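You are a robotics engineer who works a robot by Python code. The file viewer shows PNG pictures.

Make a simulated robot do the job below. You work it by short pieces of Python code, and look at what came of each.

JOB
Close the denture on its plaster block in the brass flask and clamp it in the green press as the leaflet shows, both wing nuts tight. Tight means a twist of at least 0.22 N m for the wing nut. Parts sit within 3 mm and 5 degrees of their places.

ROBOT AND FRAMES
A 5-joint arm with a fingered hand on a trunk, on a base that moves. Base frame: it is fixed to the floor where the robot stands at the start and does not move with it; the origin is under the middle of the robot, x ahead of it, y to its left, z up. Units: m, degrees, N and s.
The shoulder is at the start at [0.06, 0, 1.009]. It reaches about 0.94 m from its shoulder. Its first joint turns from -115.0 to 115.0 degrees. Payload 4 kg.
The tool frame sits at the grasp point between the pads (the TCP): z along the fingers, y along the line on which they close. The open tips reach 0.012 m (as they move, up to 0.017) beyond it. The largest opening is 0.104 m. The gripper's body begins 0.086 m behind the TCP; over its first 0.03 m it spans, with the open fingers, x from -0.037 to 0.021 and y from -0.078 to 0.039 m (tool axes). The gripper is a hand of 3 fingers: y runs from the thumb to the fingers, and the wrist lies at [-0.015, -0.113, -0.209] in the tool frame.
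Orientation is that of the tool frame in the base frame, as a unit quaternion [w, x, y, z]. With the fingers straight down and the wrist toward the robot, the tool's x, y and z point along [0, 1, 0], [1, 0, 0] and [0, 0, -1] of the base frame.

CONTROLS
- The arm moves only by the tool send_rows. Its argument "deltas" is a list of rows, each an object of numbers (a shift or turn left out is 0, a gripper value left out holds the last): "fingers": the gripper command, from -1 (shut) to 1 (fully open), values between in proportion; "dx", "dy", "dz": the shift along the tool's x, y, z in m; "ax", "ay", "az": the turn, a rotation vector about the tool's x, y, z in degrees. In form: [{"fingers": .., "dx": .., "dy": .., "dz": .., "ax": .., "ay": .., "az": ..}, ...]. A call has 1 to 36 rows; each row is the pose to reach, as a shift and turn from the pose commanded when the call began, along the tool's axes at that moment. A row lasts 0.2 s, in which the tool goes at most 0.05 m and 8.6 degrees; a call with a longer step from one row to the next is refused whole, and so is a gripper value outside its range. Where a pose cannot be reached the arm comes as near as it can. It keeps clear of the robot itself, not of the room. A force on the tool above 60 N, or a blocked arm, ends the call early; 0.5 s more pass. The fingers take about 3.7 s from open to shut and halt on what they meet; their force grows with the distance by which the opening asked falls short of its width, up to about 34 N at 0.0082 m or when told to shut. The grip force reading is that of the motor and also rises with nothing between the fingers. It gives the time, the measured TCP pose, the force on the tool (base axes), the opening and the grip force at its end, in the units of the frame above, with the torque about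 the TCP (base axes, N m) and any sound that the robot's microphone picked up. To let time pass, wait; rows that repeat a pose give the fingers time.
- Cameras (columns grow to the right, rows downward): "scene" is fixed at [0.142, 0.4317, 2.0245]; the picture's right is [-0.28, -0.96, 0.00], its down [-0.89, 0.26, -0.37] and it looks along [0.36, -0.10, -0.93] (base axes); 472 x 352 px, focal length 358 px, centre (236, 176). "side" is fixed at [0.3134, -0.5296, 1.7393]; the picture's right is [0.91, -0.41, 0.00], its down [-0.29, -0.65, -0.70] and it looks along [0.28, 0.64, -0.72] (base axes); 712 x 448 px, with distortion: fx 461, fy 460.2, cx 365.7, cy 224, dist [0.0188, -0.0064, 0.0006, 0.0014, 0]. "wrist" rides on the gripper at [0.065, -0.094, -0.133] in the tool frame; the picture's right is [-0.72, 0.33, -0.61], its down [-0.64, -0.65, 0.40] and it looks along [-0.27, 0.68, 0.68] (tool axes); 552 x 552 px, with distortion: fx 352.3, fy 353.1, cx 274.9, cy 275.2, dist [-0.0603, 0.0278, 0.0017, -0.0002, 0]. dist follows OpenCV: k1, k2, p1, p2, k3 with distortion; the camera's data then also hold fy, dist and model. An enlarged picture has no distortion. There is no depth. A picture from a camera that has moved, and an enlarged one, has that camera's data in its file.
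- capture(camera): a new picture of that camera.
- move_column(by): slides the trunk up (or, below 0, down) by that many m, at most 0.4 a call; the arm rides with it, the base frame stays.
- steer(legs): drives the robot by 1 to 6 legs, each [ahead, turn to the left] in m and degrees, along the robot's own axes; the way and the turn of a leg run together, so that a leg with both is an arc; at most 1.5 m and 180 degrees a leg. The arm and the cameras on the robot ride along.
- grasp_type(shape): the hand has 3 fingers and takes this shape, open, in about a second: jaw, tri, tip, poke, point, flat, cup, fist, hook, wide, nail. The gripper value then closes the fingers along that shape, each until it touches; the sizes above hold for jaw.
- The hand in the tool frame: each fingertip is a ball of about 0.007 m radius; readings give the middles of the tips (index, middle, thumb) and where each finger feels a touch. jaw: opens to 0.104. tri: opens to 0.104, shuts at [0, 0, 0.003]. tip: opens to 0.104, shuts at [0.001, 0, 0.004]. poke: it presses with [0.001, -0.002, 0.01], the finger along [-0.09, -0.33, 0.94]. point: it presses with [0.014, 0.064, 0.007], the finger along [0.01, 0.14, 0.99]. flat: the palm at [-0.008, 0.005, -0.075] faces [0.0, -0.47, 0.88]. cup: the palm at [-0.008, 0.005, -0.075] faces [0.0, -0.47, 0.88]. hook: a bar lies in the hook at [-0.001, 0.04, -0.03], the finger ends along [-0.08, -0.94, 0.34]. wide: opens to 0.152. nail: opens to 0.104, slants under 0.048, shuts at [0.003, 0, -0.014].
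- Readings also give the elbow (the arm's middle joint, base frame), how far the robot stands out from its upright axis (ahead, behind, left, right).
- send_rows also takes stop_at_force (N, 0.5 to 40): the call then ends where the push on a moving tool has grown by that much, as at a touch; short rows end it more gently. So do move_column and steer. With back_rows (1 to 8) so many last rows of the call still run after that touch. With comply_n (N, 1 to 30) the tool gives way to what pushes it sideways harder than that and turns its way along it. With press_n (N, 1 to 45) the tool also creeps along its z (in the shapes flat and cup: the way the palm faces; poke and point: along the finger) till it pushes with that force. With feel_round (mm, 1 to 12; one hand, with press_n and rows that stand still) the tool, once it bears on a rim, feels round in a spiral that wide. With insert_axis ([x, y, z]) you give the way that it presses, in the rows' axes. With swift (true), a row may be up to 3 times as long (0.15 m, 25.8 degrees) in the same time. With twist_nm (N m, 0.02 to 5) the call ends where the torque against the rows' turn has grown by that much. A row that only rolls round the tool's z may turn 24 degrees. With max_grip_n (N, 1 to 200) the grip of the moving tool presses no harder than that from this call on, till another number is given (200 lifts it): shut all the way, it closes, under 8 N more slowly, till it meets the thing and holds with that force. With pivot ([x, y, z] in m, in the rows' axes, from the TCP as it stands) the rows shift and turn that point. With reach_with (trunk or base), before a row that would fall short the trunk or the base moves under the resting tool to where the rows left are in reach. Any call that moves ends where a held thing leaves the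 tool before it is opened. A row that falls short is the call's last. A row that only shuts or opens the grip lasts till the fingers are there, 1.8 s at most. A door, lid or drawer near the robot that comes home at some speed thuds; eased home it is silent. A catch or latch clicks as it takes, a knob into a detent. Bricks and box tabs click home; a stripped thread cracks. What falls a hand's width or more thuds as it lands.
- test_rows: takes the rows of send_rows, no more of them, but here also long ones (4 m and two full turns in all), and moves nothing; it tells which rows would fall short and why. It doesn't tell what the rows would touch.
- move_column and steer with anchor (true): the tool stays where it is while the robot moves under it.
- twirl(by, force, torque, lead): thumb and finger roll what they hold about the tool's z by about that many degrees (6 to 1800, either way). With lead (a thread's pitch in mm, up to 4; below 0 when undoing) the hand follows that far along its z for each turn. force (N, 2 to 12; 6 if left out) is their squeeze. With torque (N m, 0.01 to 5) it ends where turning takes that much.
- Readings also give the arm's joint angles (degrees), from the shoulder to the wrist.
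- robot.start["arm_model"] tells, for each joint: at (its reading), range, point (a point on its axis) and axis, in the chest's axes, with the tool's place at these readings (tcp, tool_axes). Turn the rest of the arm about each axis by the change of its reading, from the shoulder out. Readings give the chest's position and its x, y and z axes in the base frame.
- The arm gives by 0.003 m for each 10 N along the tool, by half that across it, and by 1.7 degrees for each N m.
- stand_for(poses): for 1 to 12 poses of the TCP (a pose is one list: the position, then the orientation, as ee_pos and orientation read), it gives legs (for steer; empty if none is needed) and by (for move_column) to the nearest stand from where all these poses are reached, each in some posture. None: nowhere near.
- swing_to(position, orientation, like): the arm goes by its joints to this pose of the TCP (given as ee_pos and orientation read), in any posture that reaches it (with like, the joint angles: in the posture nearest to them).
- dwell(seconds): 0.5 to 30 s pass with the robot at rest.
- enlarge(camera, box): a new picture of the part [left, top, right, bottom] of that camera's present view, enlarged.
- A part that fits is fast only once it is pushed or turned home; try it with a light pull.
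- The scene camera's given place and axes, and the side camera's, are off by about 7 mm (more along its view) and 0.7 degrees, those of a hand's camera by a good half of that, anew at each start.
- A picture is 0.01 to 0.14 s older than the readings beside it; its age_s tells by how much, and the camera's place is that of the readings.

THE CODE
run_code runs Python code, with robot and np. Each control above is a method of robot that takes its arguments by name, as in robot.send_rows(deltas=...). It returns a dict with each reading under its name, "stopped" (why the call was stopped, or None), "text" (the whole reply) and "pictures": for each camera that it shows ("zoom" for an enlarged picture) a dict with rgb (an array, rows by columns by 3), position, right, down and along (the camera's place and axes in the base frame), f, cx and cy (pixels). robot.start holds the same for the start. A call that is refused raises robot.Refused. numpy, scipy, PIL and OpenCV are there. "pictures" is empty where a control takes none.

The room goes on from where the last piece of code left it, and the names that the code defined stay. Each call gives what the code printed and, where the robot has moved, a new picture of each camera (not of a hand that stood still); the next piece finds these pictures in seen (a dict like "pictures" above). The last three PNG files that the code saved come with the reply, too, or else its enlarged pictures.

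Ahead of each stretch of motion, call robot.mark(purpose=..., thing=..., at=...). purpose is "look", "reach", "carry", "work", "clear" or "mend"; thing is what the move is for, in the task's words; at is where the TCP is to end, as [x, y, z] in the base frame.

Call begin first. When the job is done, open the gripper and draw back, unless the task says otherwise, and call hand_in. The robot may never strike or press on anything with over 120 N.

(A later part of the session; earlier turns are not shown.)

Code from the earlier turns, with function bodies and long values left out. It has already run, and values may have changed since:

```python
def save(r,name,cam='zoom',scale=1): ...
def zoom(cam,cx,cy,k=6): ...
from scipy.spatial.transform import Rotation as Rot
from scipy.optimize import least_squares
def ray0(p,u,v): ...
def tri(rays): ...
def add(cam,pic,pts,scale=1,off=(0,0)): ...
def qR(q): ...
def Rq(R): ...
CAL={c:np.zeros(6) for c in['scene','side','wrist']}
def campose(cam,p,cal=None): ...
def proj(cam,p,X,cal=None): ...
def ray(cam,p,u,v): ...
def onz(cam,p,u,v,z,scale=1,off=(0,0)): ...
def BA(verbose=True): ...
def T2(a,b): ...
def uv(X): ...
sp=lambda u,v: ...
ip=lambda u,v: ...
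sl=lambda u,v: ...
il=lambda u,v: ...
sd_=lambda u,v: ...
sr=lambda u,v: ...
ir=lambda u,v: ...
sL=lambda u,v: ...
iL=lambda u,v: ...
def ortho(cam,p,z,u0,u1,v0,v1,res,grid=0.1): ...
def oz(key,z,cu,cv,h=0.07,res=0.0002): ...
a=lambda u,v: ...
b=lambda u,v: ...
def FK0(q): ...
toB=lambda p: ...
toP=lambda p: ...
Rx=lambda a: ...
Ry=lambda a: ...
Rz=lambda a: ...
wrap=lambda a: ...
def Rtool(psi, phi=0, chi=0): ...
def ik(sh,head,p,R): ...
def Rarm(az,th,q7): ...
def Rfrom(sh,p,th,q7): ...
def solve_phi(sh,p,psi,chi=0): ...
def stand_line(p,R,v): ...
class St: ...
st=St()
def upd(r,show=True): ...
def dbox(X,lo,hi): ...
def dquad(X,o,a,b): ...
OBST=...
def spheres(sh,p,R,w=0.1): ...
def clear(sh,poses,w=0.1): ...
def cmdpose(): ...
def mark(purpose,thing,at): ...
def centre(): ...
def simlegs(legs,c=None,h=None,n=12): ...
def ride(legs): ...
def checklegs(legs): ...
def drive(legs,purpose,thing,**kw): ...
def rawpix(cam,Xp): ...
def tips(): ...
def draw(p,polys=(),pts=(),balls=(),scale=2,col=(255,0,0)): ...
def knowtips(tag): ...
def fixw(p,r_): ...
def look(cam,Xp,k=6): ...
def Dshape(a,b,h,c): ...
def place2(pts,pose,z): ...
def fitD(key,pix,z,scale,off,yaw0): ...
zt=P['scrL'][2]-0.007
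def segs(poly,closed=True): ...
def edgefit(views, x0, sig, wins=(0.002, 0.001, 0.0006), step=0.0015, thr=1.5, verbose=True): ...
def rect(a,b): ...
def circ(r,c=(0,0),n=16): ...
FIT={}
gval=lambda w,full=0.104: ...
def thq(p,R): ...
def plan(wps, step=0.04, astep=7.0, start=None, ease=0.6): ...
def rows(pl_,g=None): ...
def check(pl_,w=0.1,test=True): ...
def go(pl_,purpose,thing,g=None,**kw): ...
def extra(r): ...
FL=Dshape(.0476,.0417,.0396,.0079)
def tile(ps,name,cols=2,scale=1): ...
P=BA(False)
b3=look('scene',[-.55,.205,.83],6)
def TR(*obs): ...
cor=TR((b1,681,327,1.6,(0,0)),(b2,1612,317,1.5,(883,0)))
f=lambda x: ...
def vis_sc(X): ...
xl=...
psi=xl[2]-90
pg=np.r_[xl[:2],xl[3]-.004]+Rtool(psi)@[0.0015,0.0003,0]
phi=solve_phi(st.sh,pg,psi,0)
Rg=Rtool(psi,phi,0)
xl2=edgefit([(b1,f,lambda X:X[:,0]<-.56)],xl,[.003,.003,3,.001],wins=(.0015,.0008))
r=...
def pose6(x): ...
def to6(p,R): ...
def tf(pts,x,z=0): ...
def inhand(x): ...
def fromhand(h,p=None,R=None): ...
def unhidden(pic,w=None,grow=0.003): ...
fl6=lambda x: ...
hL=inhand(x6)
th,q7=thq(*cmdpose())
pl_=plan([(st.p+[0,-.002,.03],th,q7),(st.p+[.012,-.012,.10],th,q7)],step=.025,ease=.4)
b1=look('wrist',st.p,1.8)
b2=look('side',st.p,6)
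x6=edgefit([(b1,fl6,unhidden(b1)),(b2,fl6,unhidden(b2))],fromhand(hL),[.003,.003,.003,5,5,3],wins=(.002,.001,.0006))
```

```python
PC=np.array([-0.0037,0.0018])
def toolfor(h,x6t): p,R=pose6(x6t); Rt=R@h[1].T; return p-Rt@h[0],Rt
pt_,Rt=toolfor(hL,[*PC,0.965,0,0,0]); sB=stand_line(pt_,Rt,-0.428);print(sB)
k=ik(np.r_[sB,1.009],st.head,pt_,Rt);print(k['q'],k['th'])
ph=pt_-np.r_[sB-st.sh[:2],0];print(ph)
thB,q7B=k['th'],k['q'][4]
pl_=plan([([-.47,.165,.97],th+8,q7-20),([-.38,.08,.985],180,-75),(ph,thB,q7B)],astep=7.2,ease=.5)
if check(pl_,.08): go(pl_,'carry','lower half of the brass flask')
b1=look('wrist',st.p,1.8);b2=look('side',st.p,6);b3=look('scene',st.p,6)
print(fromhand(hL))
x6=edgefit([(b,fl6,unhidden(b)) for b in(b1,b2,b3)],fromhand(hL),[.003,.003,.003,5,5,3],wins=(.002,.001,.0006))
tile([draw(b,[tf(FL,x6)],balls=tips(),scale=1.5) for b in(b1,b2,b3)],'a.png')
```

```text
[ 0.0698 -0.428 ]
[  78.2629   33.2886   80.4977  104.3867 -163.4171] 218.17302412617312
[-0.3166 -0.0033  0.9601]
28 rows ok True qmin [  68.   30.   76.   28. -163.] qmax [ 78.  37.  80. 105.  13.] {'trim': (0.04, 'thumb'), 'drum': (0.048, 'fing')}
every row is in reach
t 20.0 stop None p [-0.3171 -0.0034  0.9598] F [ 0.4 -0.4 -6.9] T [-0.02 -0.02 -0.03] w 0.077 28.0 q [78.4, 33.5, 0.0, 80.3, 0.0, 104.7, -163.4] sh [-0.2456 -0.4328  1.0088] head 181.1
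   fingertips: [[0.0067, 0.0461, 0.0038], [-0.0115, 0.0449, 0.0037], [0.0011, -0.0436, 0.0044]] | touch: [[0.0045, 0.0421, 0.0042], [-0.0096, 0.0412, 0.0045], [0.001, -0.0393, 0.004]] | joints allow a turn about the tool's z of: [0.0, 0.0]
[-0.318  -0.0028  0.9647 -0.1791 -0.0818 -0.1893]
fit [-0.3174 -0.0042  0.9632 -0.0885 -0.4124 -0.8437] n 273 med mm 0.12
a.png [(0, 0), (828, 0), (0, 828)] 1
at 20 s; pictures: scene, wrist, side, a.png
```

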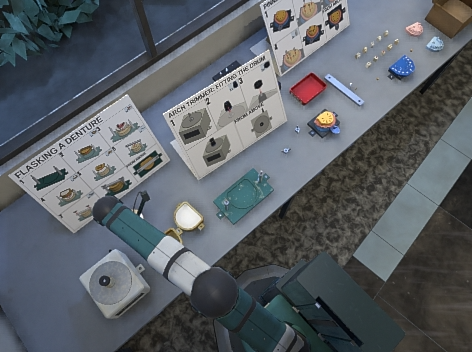

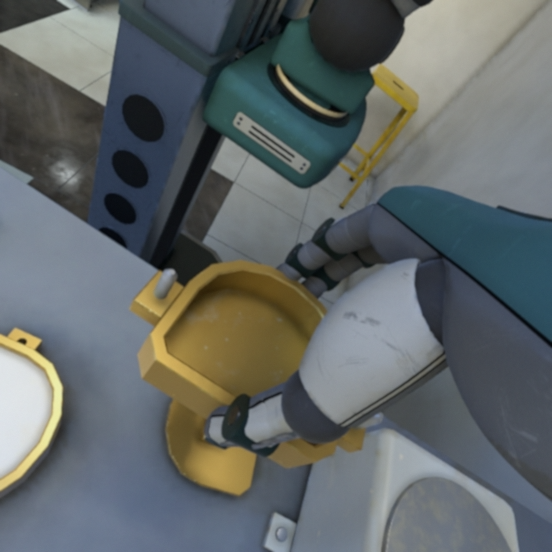

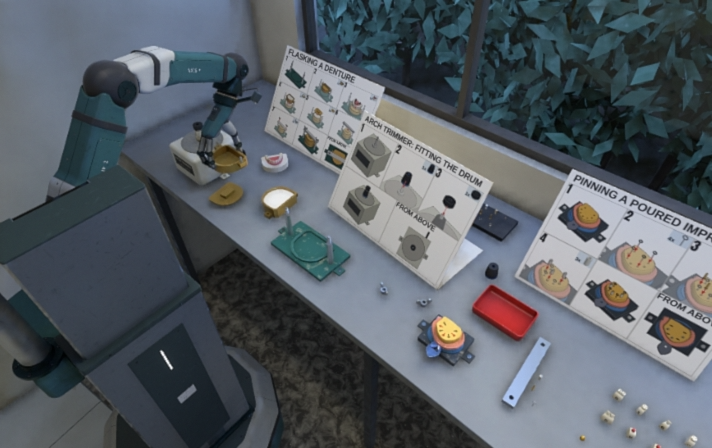

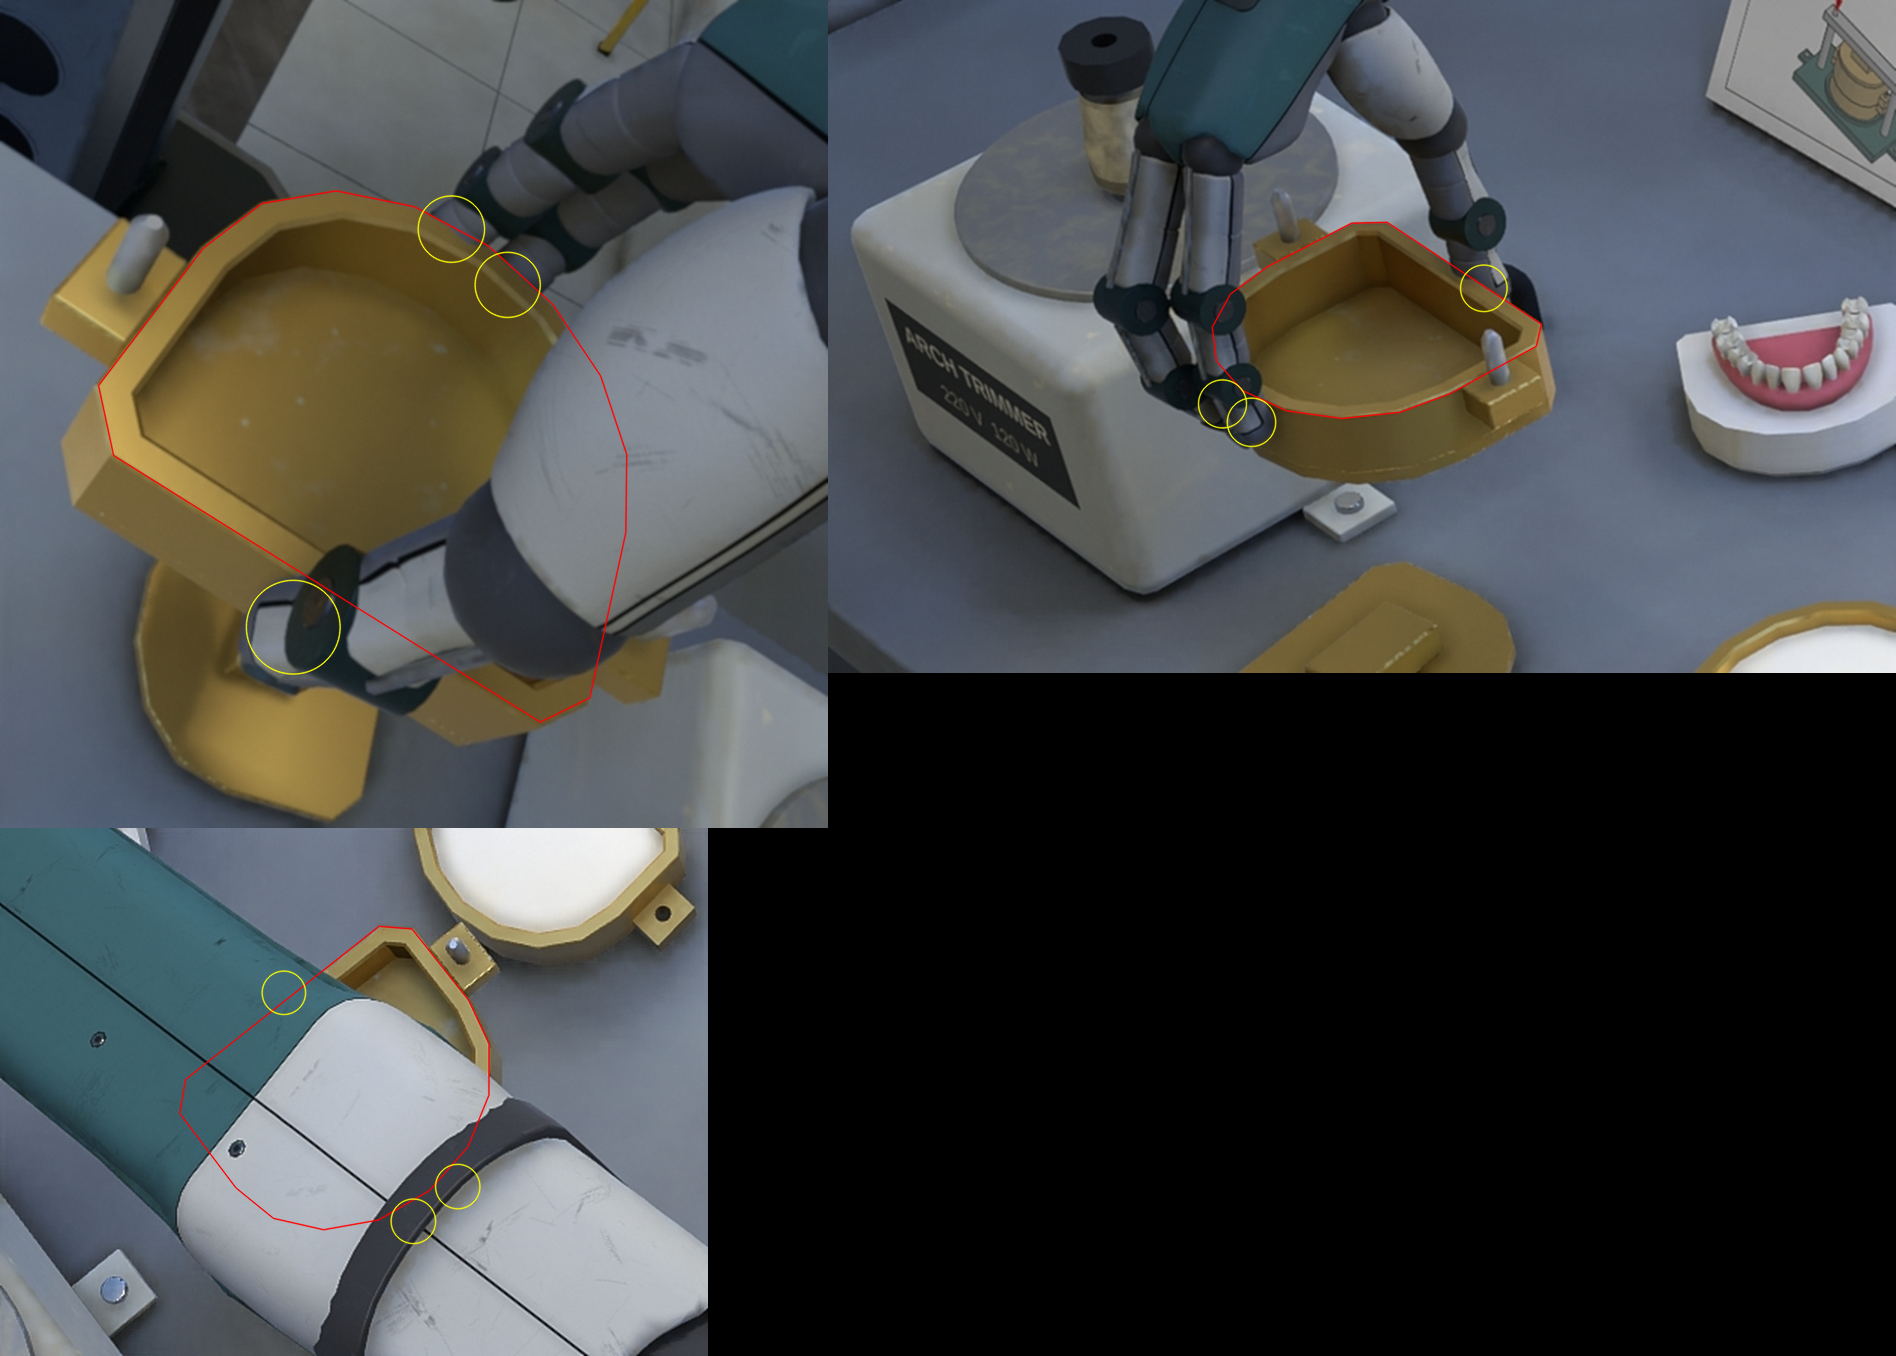

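```python
add('wrist',b1,dict(pinF=(153,221),cF=(99,385)),1.5);add('side',b2,dict(pinF=(1491,334),cF=(1535,347)),1.5,(552,0));add('scene',b3,dict(pinF=(455,942),cF=(411,929)),1.5,(0,552))
c1=look('wrist',toP(P['scrT']),6);c2=look('wrist',toP(P['ringH1']),6)
hL=inhand(x6)
pt_,Rt=toolfor(hL,[*PC,0.84,0,0,0]); sB=stand_line(pt_,Rt,st.sh[1]+.006);print(sB)
drive([[-(sB[0]-st.sh[0]),0]],'carry','lower half of the brass flask')
b1=look('wrist',st.p,1.8);b2=look('side',st.p-[0,0,.05],4.5);b3=look('scene',st.p-[0,0,.05],6);c3=look('wrist',toP(P['postR']),4)
x6=edgefit([(b,fl6,unhidden(b)) for b in(b1,b2,b3)],fromhand(hL),[.003,.003,.003,5,5,3],wins=(.002,.001,.0006))
kp=[toP(P[n]) for n in('scrT','ringH1','postL','postR','scrL','scrR')]
tile([draw(b,[tf(FL,x6)],kp,scale=1.5) for b in(b1,b2,b3)],'a.png')
tile([draw(b,[],kp,scale=1.2) for b in(c1,c2,c3)],'b.png',cols=3)
```

```text
[ 0.0712 -0.4268]
end sh [ 0.0711 -0.4267  1.0088] head 181.1 tcp [-0.0004  0.0026  0.9598] arm {} max v -0.426 leg 0.381 wall 0.664
t 22.2 stop None p [-0.0018  0.003   0.9598] F [-0.5 -0.3 -6. ] T [-0.05 -0.02  0.06] w 0.0771 28.0 q [78.4, 33.3, 0.0, 80.6, 0.0, 104.2, -163.4] sh [ 0.0701 -0.4266  1.0095] head 181.13
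time: 22.2
fit [-0.0032  0.002   0.9629  0.1611 -0.2954 -0.0917] n 254 med mm 0.19
a.png [(0, 0), (828, 0), (0, 828)] 1
b.png [(0, 0), (662, 0), (1324, 0)] 1
at 22 s; pictures: scene, wrist, side, a.png, b.png
```

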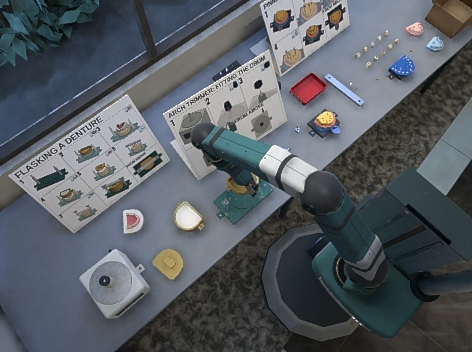

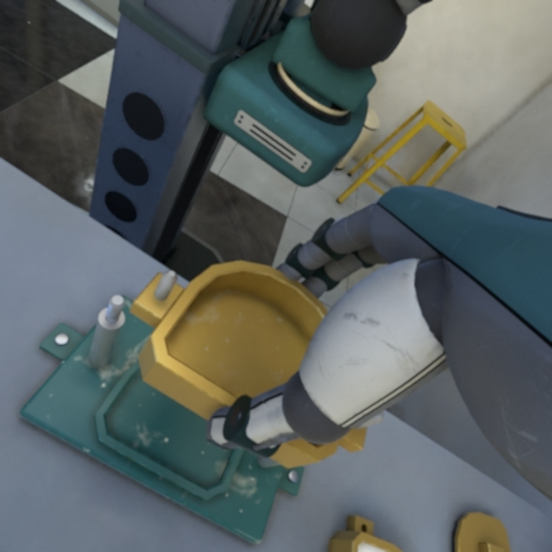

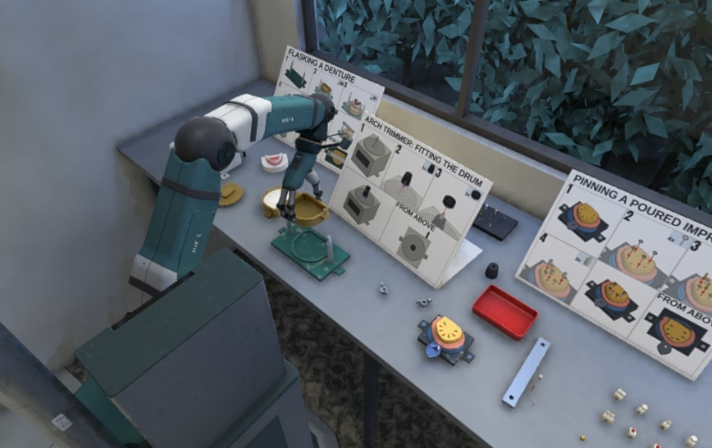

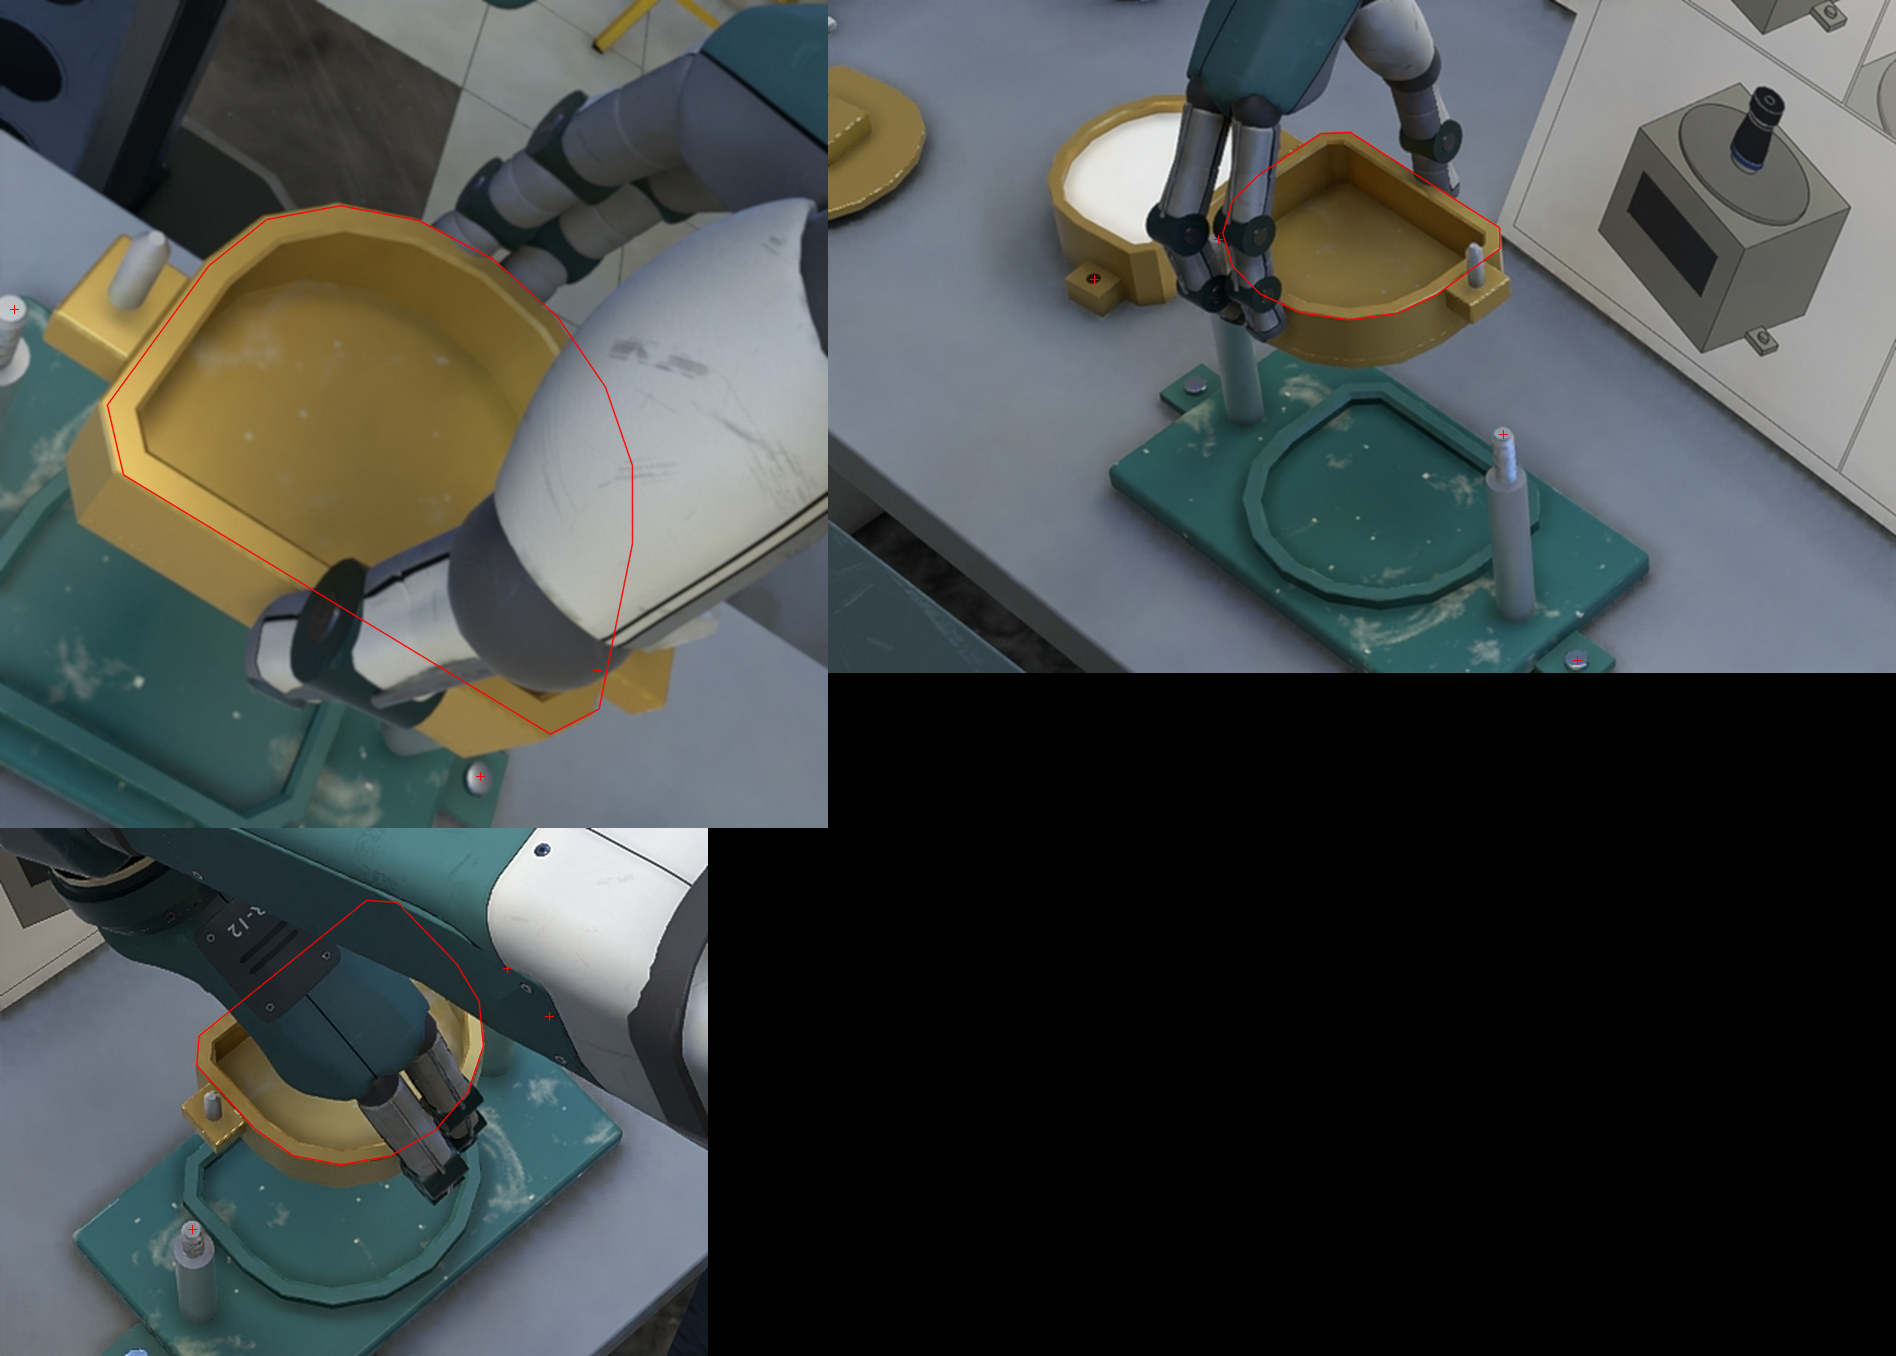

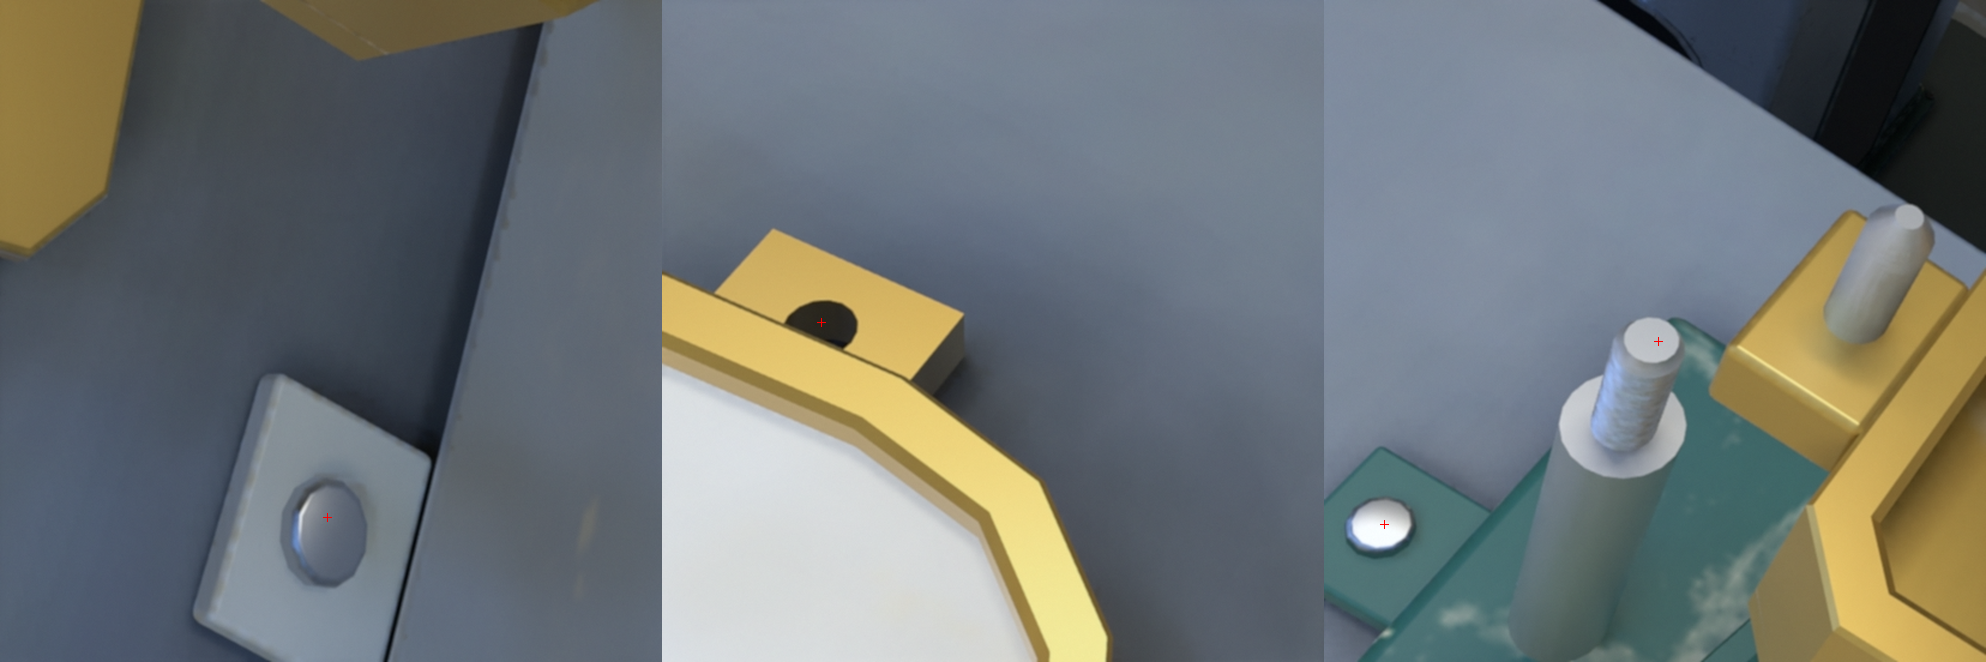

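```python
add('wrist',c1,dict(scrT=(328,530)),1.2);add('wrist',c2,dict(ringH1=(821,327)),1.2,(662/1.2,0));add('wrist',c3,dict(postR=(1651,340),scrR=(1382,524)),1.2,(1324/1.2,0));add('wrist',b1,dict(scrL=(479,777)),1.5)
P=BA(False);print(CAL,{n:toP(P[n]) for n in('postL','postR','d1','d3','scrL','ringH1','nut1','barF')})
PC=((toP(P['postL'])+toP(P['postR']))/2)[:2]
x6=edgefit([(b,fl6,unhidden(b)) for b in(b1,b2,b3)],x6,[.003,.003,.003,5,5,3],wins=(.001,.0006));hL=inhand(x6)
def aim(h,x6t,wy=1.0,wt=1.0,show=True):
    # nearest reachable tool pose that puts the held part at x6t; returns waypoint (p,th,q7)
    pt_,Rt=toolfor(h,x6t); pw,Rw=pose6(x6t)
    def mk(y):
        p=pt_
        for _ in range(3): R=Rfrom(st.sh,p,*y); p=pw-R@h[0]
        return p,R
    def res(y):
        p,R=mk(y); return Rot.from_matrix(R@h[1]@Rw.T).as_rotvec(degrees=True)*[wt,wt,wy]
    s=least_squares(res,thq(pt_,Rt)); p,R=mk(s.x)
    if show: print('aim',p,'left over deg',(s.fun/[wt,wt,wy]).round(2))
    return p,s.x[0],s.x[1]
w=aim(hL,[*PC,0.850,0,0,0]); pl_=plan([(w[0]+[0,0,.08],w[1],w[2]),w],step=.025,ease=.4)
if check(pl_,.08): go(pl_,'carry','lower half of the brass flask')
b1=look('wrist',st.p,1.8);b2=look('side',st.p,6);b3=look('scene',st.p,6)
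x6=edgefit([(b,fl6,unhidden(b)) for b in(b1,b2,b3)],fromhand(hL),[.003,.003,.003,5,5,3],wins=(.002,.001,.0006))
x6=edgefit([(b,fl6,unhidden(b)) for b in(b2,b3)],x6,[.003,.003,.003,5,5,3],wins=(.001,.0006))
RIM=place2(Dshape(*FIT['sc_press'][3:]),[PC[0],PC[1]-.0003,0],zt+.018)
tile([draw(b,[tf(FL,x6),RIM],scale=1.5) for b in(b1,b2,b3)],'a.png');print(cmdpose()[0])
```

```text
{'scene': array([-0.0023,  0.0027, -0.005 , -0.0092,  0.0044,  0.0073]), 'side': array([-0.0018, -0.0043,  0.0038,  0.0077,  0.0046, -0.0021]), 'wrist': array([-0.0006,  0.0023,  0.0008,  0.0014, -0.0038, -0.0036])} {'postL': array([-0.0817,  0.002 ,  0.9109]), 'postR': array([0.0744, 0.0021, 0.9109]), 'd1': array([-0.3623,  0.2294,  0.8216]), 'd3': array([-0.4031,  0.1676,  0.8217]), 'scrL': array([-0.1135,  0.0019,  0.8071]), 'ringH1': array([-0.1902,  0.0122,  0.8117]), 'nut1': array([0.2329, 0.0282, 0.8104]), 'barF': array([0.5966, 0.1481, 0.8124])}
fit [-0.0031  0.002   0.9629  0.2581 -0.3311 -0.2038] n 251 med mm 0.16
aim [-0.0023  0.0031  0.8469] left over deg [ 0.03 -0.15  0.13]
6 rows ok True qmin [  78.   34.   81.   90. -164.] qmax [  78.   42.   86.  103. -164.] {'postL': (0.027, 'palm')}
every row is in reach
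t 23.8 stop None p [-0.0034  0.0033  0.846 ] F [ 0.2 -0.2 -6.1] T [-0.01 -0.02  0.02] w 0.0771 27.9 q [78.2, 42.1, 0.0, 85.5, 0.0, 90.7, -163.6] sh [ 0.0702 -0.4275  1.009 ] head 181.1
   fingertips: [[0.0058, 0.0445, 0.0049], [-0.0115, 0.0449, 0.0037], [0.0004, -0.0433, 0.0044]] | touch: [[0.0043, 0.0414, 0.0036], [-0.0096, 0.0411, 0.0042], [-0.0001, -0.0389, 0.004]] | joints allow a turn about the tool's z of: [0.0, 0.0]
fit [-0.0039  0.0032  0.8497 -0.0089 -0.1878  0.2731] n 295 med mm 0.18
fit [-0.0041  0.0033  0.8494  0.2876 -0.2244  0.1641] n 205 med mm 0.18
a.png [(0, 0), (828, 0), (0, 828)] 1
[-0.0022  0.003   0.8469]
at 24 s; pictures: scene, wrist, side, a.png
```

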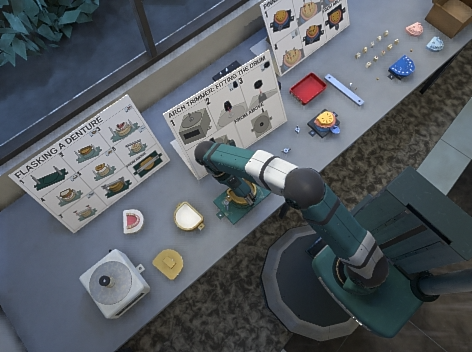

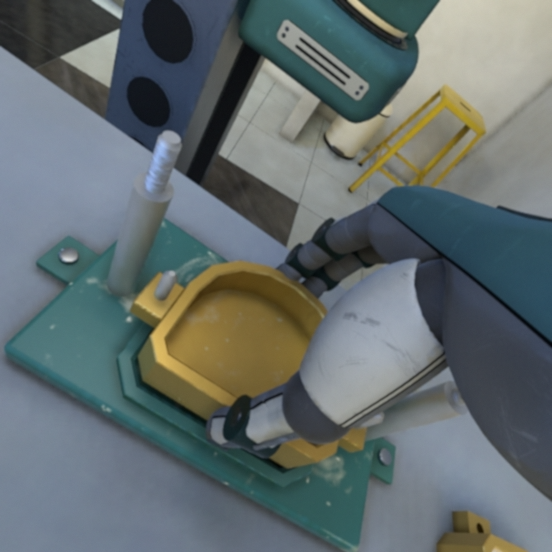

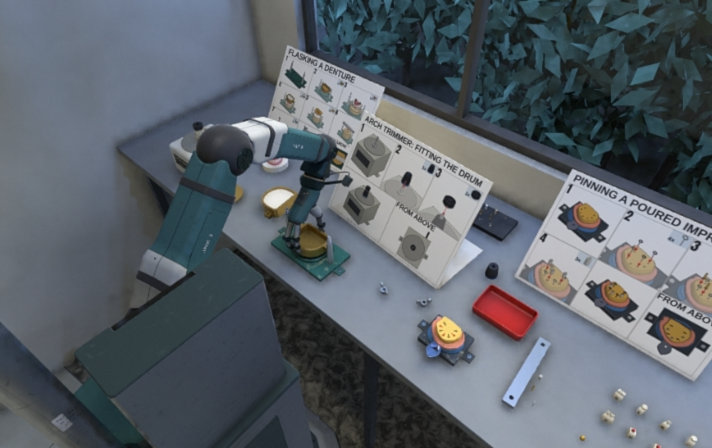

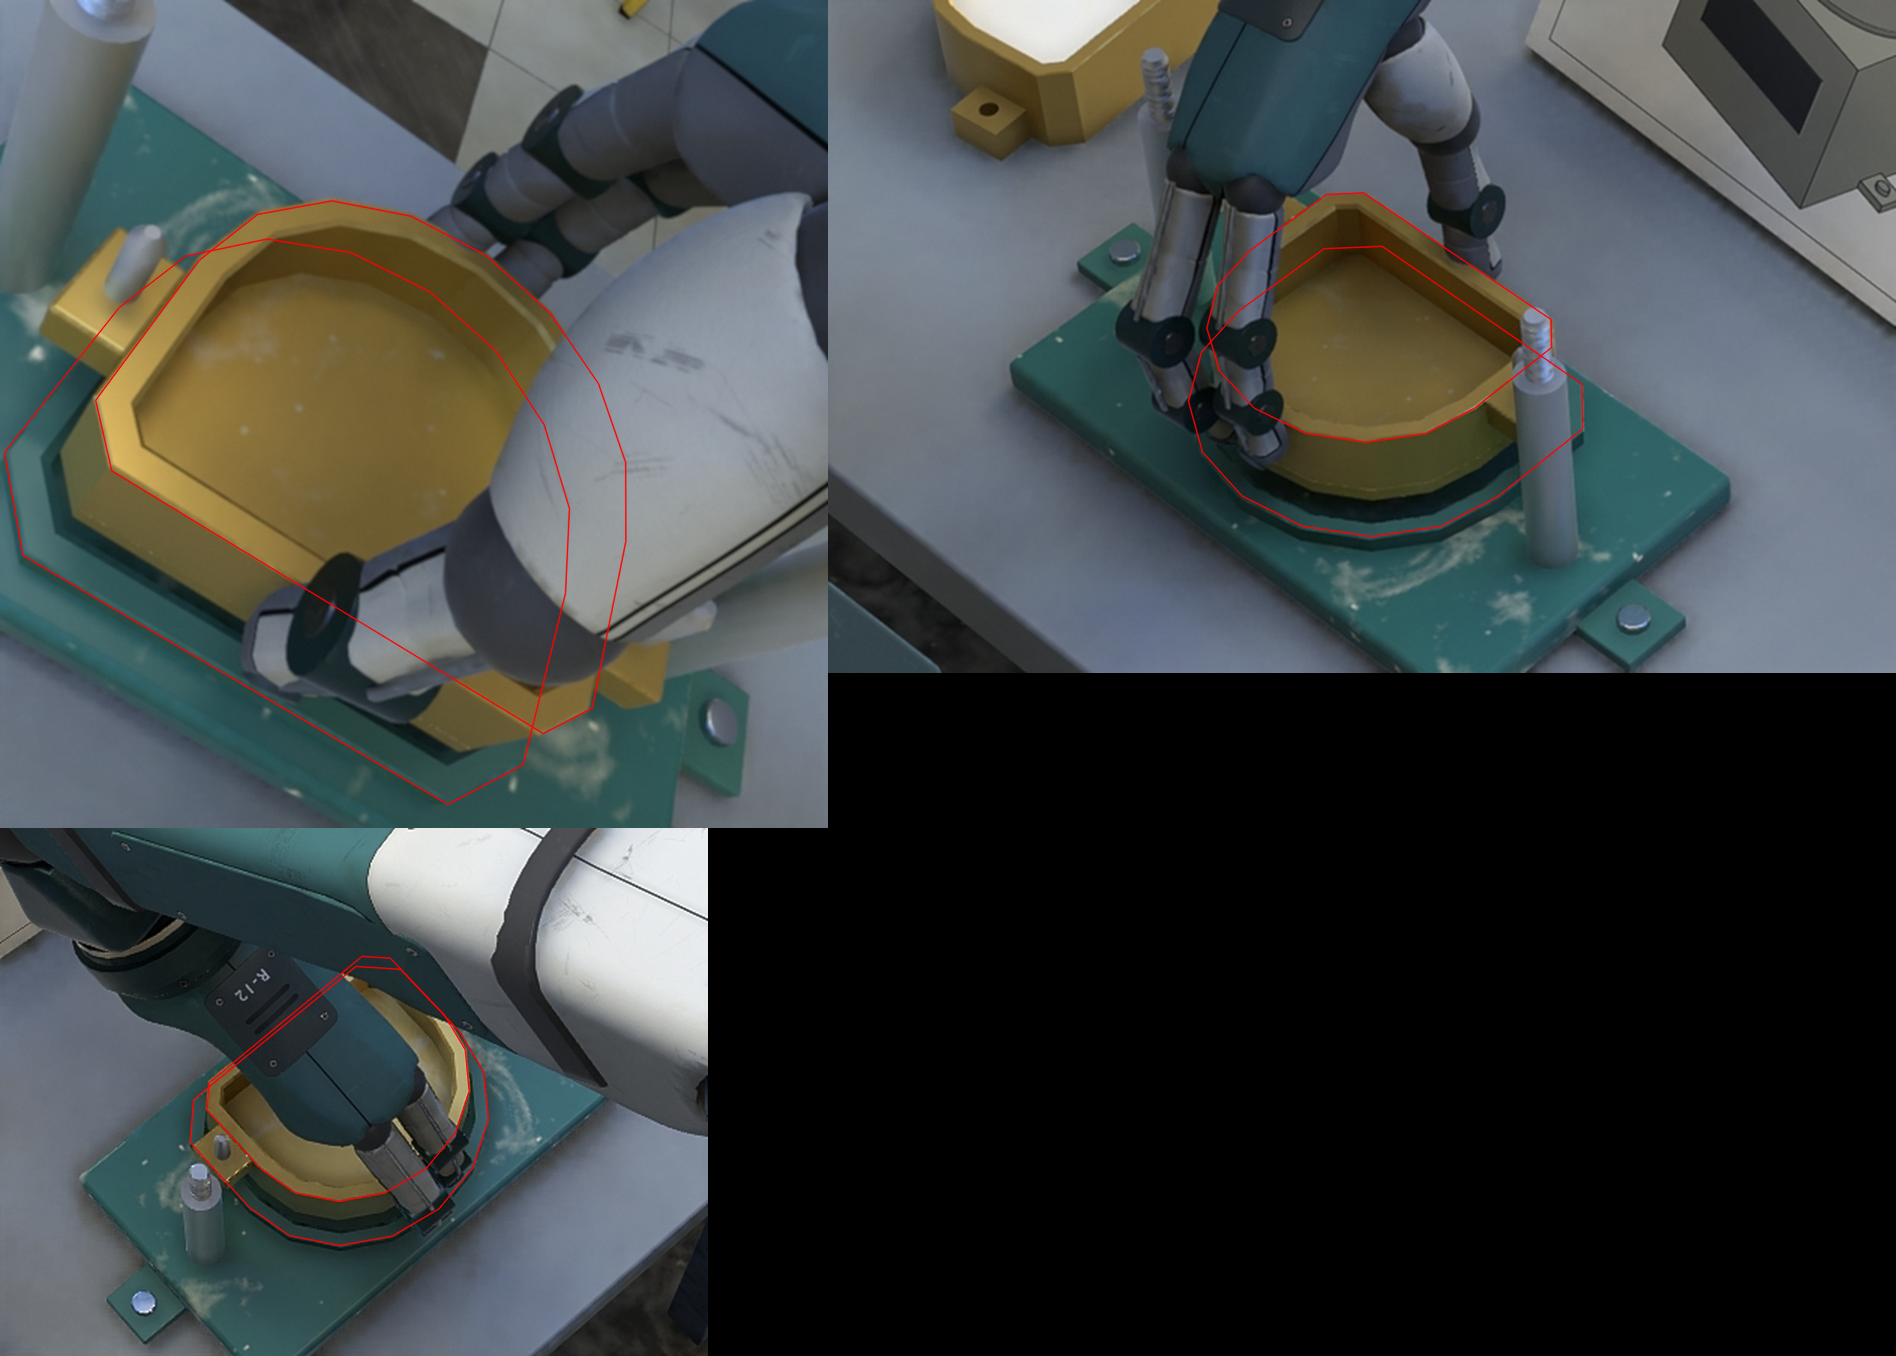

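```python
def lin(ds,step=0.003,w=None):
    # small straight moves from the commanded pose, bench axes
    s=cmdpose();th,q7=w or thq(*s); return plan([(s[0]+d,th,q7) for d in ds],step=step,start=s,ease=1)
r=go(lin([[.0003,-.0013,-.003],[.0003,-.0013,-.015]],.0025),'carry','lower half of the brass flask',stop_at_force=8)
b1=look('wrist',st.p,1.8);b2=look('side',st.p,6);b3=look('scene',st.p,6)
x6=edgefit([(b,fl6,unhidden(b)) for b in(b1,b2,b3)],fromhand(hL),[.003,.003,.003,5,5,3],wins=(.002,.001,.0006))
tile([draw(b,[tf(FL,x6)],scale=1.5) for b in(b1,b2)],'a.png')
```

```text
t 26.0 stop stopped in row 7: the force on the tool changed by as much as was asked; the commanded pose now lies on the row's line, as far along as the tool got p [-0.002   0.0021  0.833 ] F [-0.  -0.8 -4.6] T [0.07 0.   0.  ] w 0.077 28.0 q [78.2, 42.9, 0.0, 86.1, 0.0, 89.2, -163.6] sh [ 0.0714 -0.4275  1.0071] head 181.11
   fingertips: [[0.0058, 0.0445, 0.0049], [-0.0115, 0.0449, 0.0037], [0.0004, -0.0433, 0.0044]] | touch: [[0.006, 0.0412, 0.0043], [-0.0094, 0.0407, 0.0048], [0.0002, -0.0388, 0.0041]] | joints allow a turn about the tool's z of: [0.0, 0.0] | stopped in row 7: the force on the tool changed by as much as was asked; the commanded pose now lies on the row's line, as far along as the tool got
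fit [-0.0031  0.0023  0.837   0.5327 -1.2577 -0.0559] n 269 med mm 0.2
a.png [(0, 0), (828, 0)] 1
at 26 s; pictures: scene, wrist, side, a.png
```

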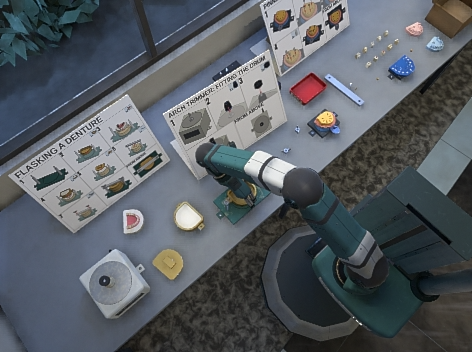

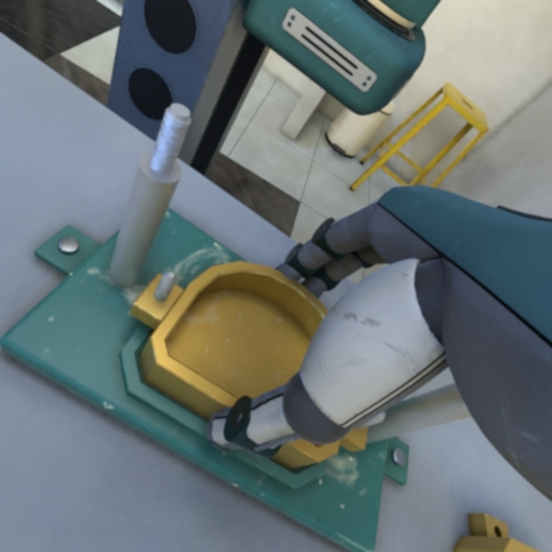

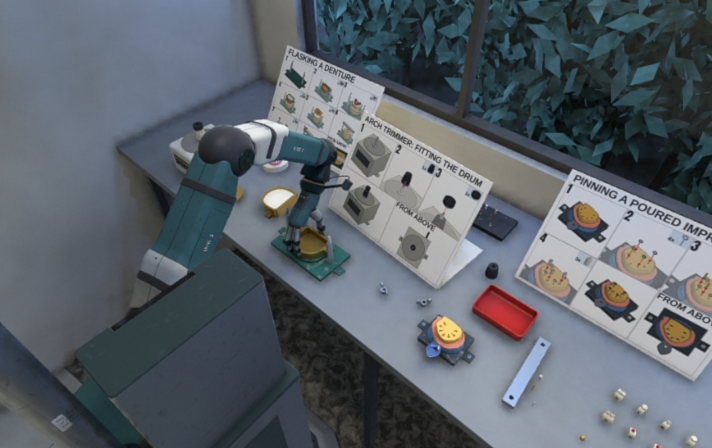

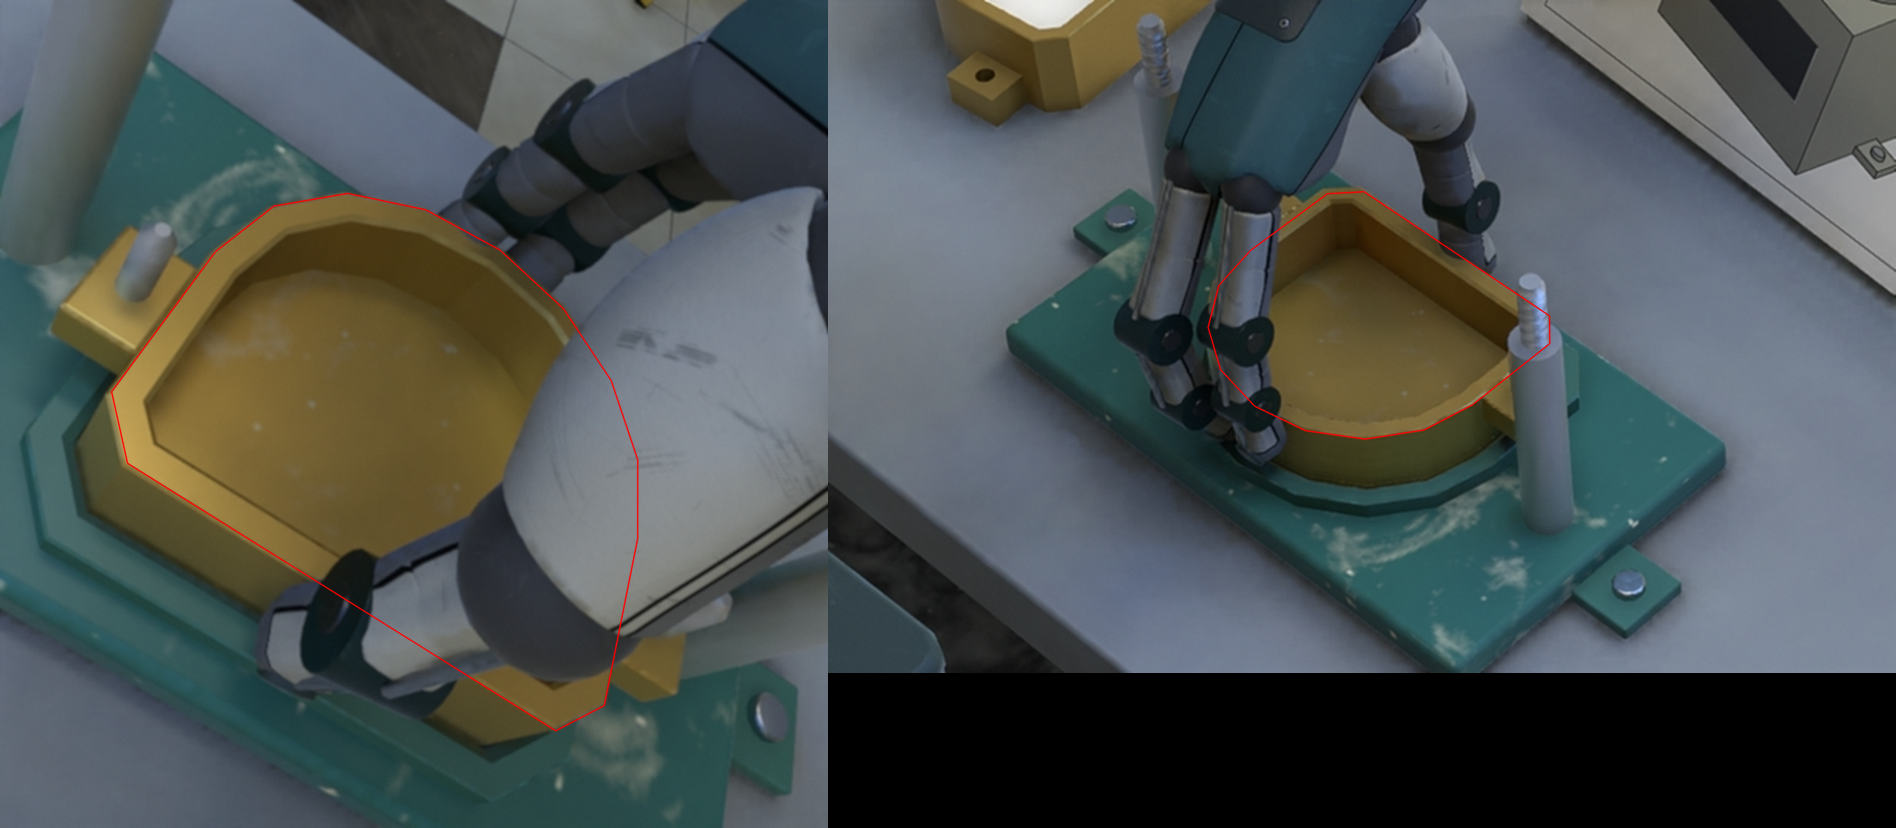

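```python
mark('clear','lower half of the brass flask',st.p+[0,0,.12])
r=upd(robot.send_rows(deltas=[dict(fingers=gval(.096))]));extra(r)
s=cmdpose();th,q7=thq(*s)
pl_=plan([(s[0]+[0,0,.03],th,q7),(s[0]+[0,0,.11],th,q7),([0.0,.02,.99],180,-80),([.02,.05,.97],143,0)],astep=7.8,ease=.5)
n=len(pl_[1]);g=[gval(.096)]*4+[gval(.08)]*(n-4)
if check(pl_,.097): go(pl_,'clear','lower half of the brass flask',g)
xd=FIT['sc_dent']; sC=stand_line(np.r_[xd[:2],.83],Rtool(xd[2]+38),-0.434);print(sC)
drive([[st.sh[0]-sC[0],0]],'reach','denture on its plaster block')
b2=look('side',[*PC,.84],6);b3=look('scene',[*PC,.84],6)
XL=edgefit([(b,fl6,unhidden(b)) for b in(b2,b3)],[*PC,.8372,0,0,0],[.003,.003,.003,2,2,3],wins=(.0015,.001,.0006))
c1=look('wrist',[*xd[:2],.83],4);c2=look('side',[*xd[:2],.83],6)
DB=Dshape(*xd[3:])
tile([draw(b,[tf(FL,XL),place2(DB,xd,.8216)],scale=1.5) for b in(b2,b3,c1,c2)],'a.png')
```

```text
t 27.4 stop None p [-0.002   0.0021  0.8328] F [-0.6  0.2 -0.4] T [0.   0.01 0.  ] w 0.0967 0.0 q [78.2, 43.1, 0.0, 86.0, 0.0, 89.3, -163.6] sh [ 0.0713 -0.4273  1.0079] head 181.1
   mean force: [-0.4, 0.01, -0.94] | fingertips: [[0.0063, 0.0545, 0.0034], [-0.0111, 0.0546, 0.0044], [-0.0001, -0.0554, 0.0024]] | joints allow a turn about the tool's z of: [0.0, 0.0]
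28 rows ok True qmin [  77.    2.   82.   19. -164.] qmax [ 87.  41. 122. 102.   0.] {'postL': (0.03, 'palm')}
every row is in reach
t 33.5 stop None p [0.0198 0.0493 0.97  ] F [ 0.3 -0.1 -0.3] T [ 0.02 -0.01 -0.01] w 0.0784 0.0 q [86.7, 2.4, 0.0, 121.7, 0.0, 18.8, -0.1] sh [ 0.0718 -0.4282  1.0093] head 181.11
   fingertips: [[0.0068, 0.0472, 0.0044], [-0.0122, 0.0464, 0.0038], [0.0001, -0.0482, 0.003]] | joints allow a turn about the tool's z of: [0.0, 0.0]
[-0.2906 -0.434 ]
end sh [-0.2905 -0.4352  1.0093] head 181.1 tcp [-0.3425  0.0423  0.97  ] arm {'postL': (0.047, 'thumb')} max v -0.427 leg 0.382 wall 0.619
t 36.0 stop None p [-0.335   0.0439  0.9698] F [ 0.3  0.7 -0.1] T [-0.03 -0.03  0.02] w 0.0784 0.0 q [86.8, 2.3, 0.0, 121.7, 0.0, 18.8, -0.1] sh [-0.2851 -0.4339  1.0082] head 180.96
time: 36.0
fit [-0.0035  0.0018  0.838   0.5968  0.4007  0.3246] n 375 med mm 0.16
a.png [(0, 0), (1068, 0), (0, 673), (828, 673)] 1
at 36 s; pictures: scene, wrist, side, a.png
```

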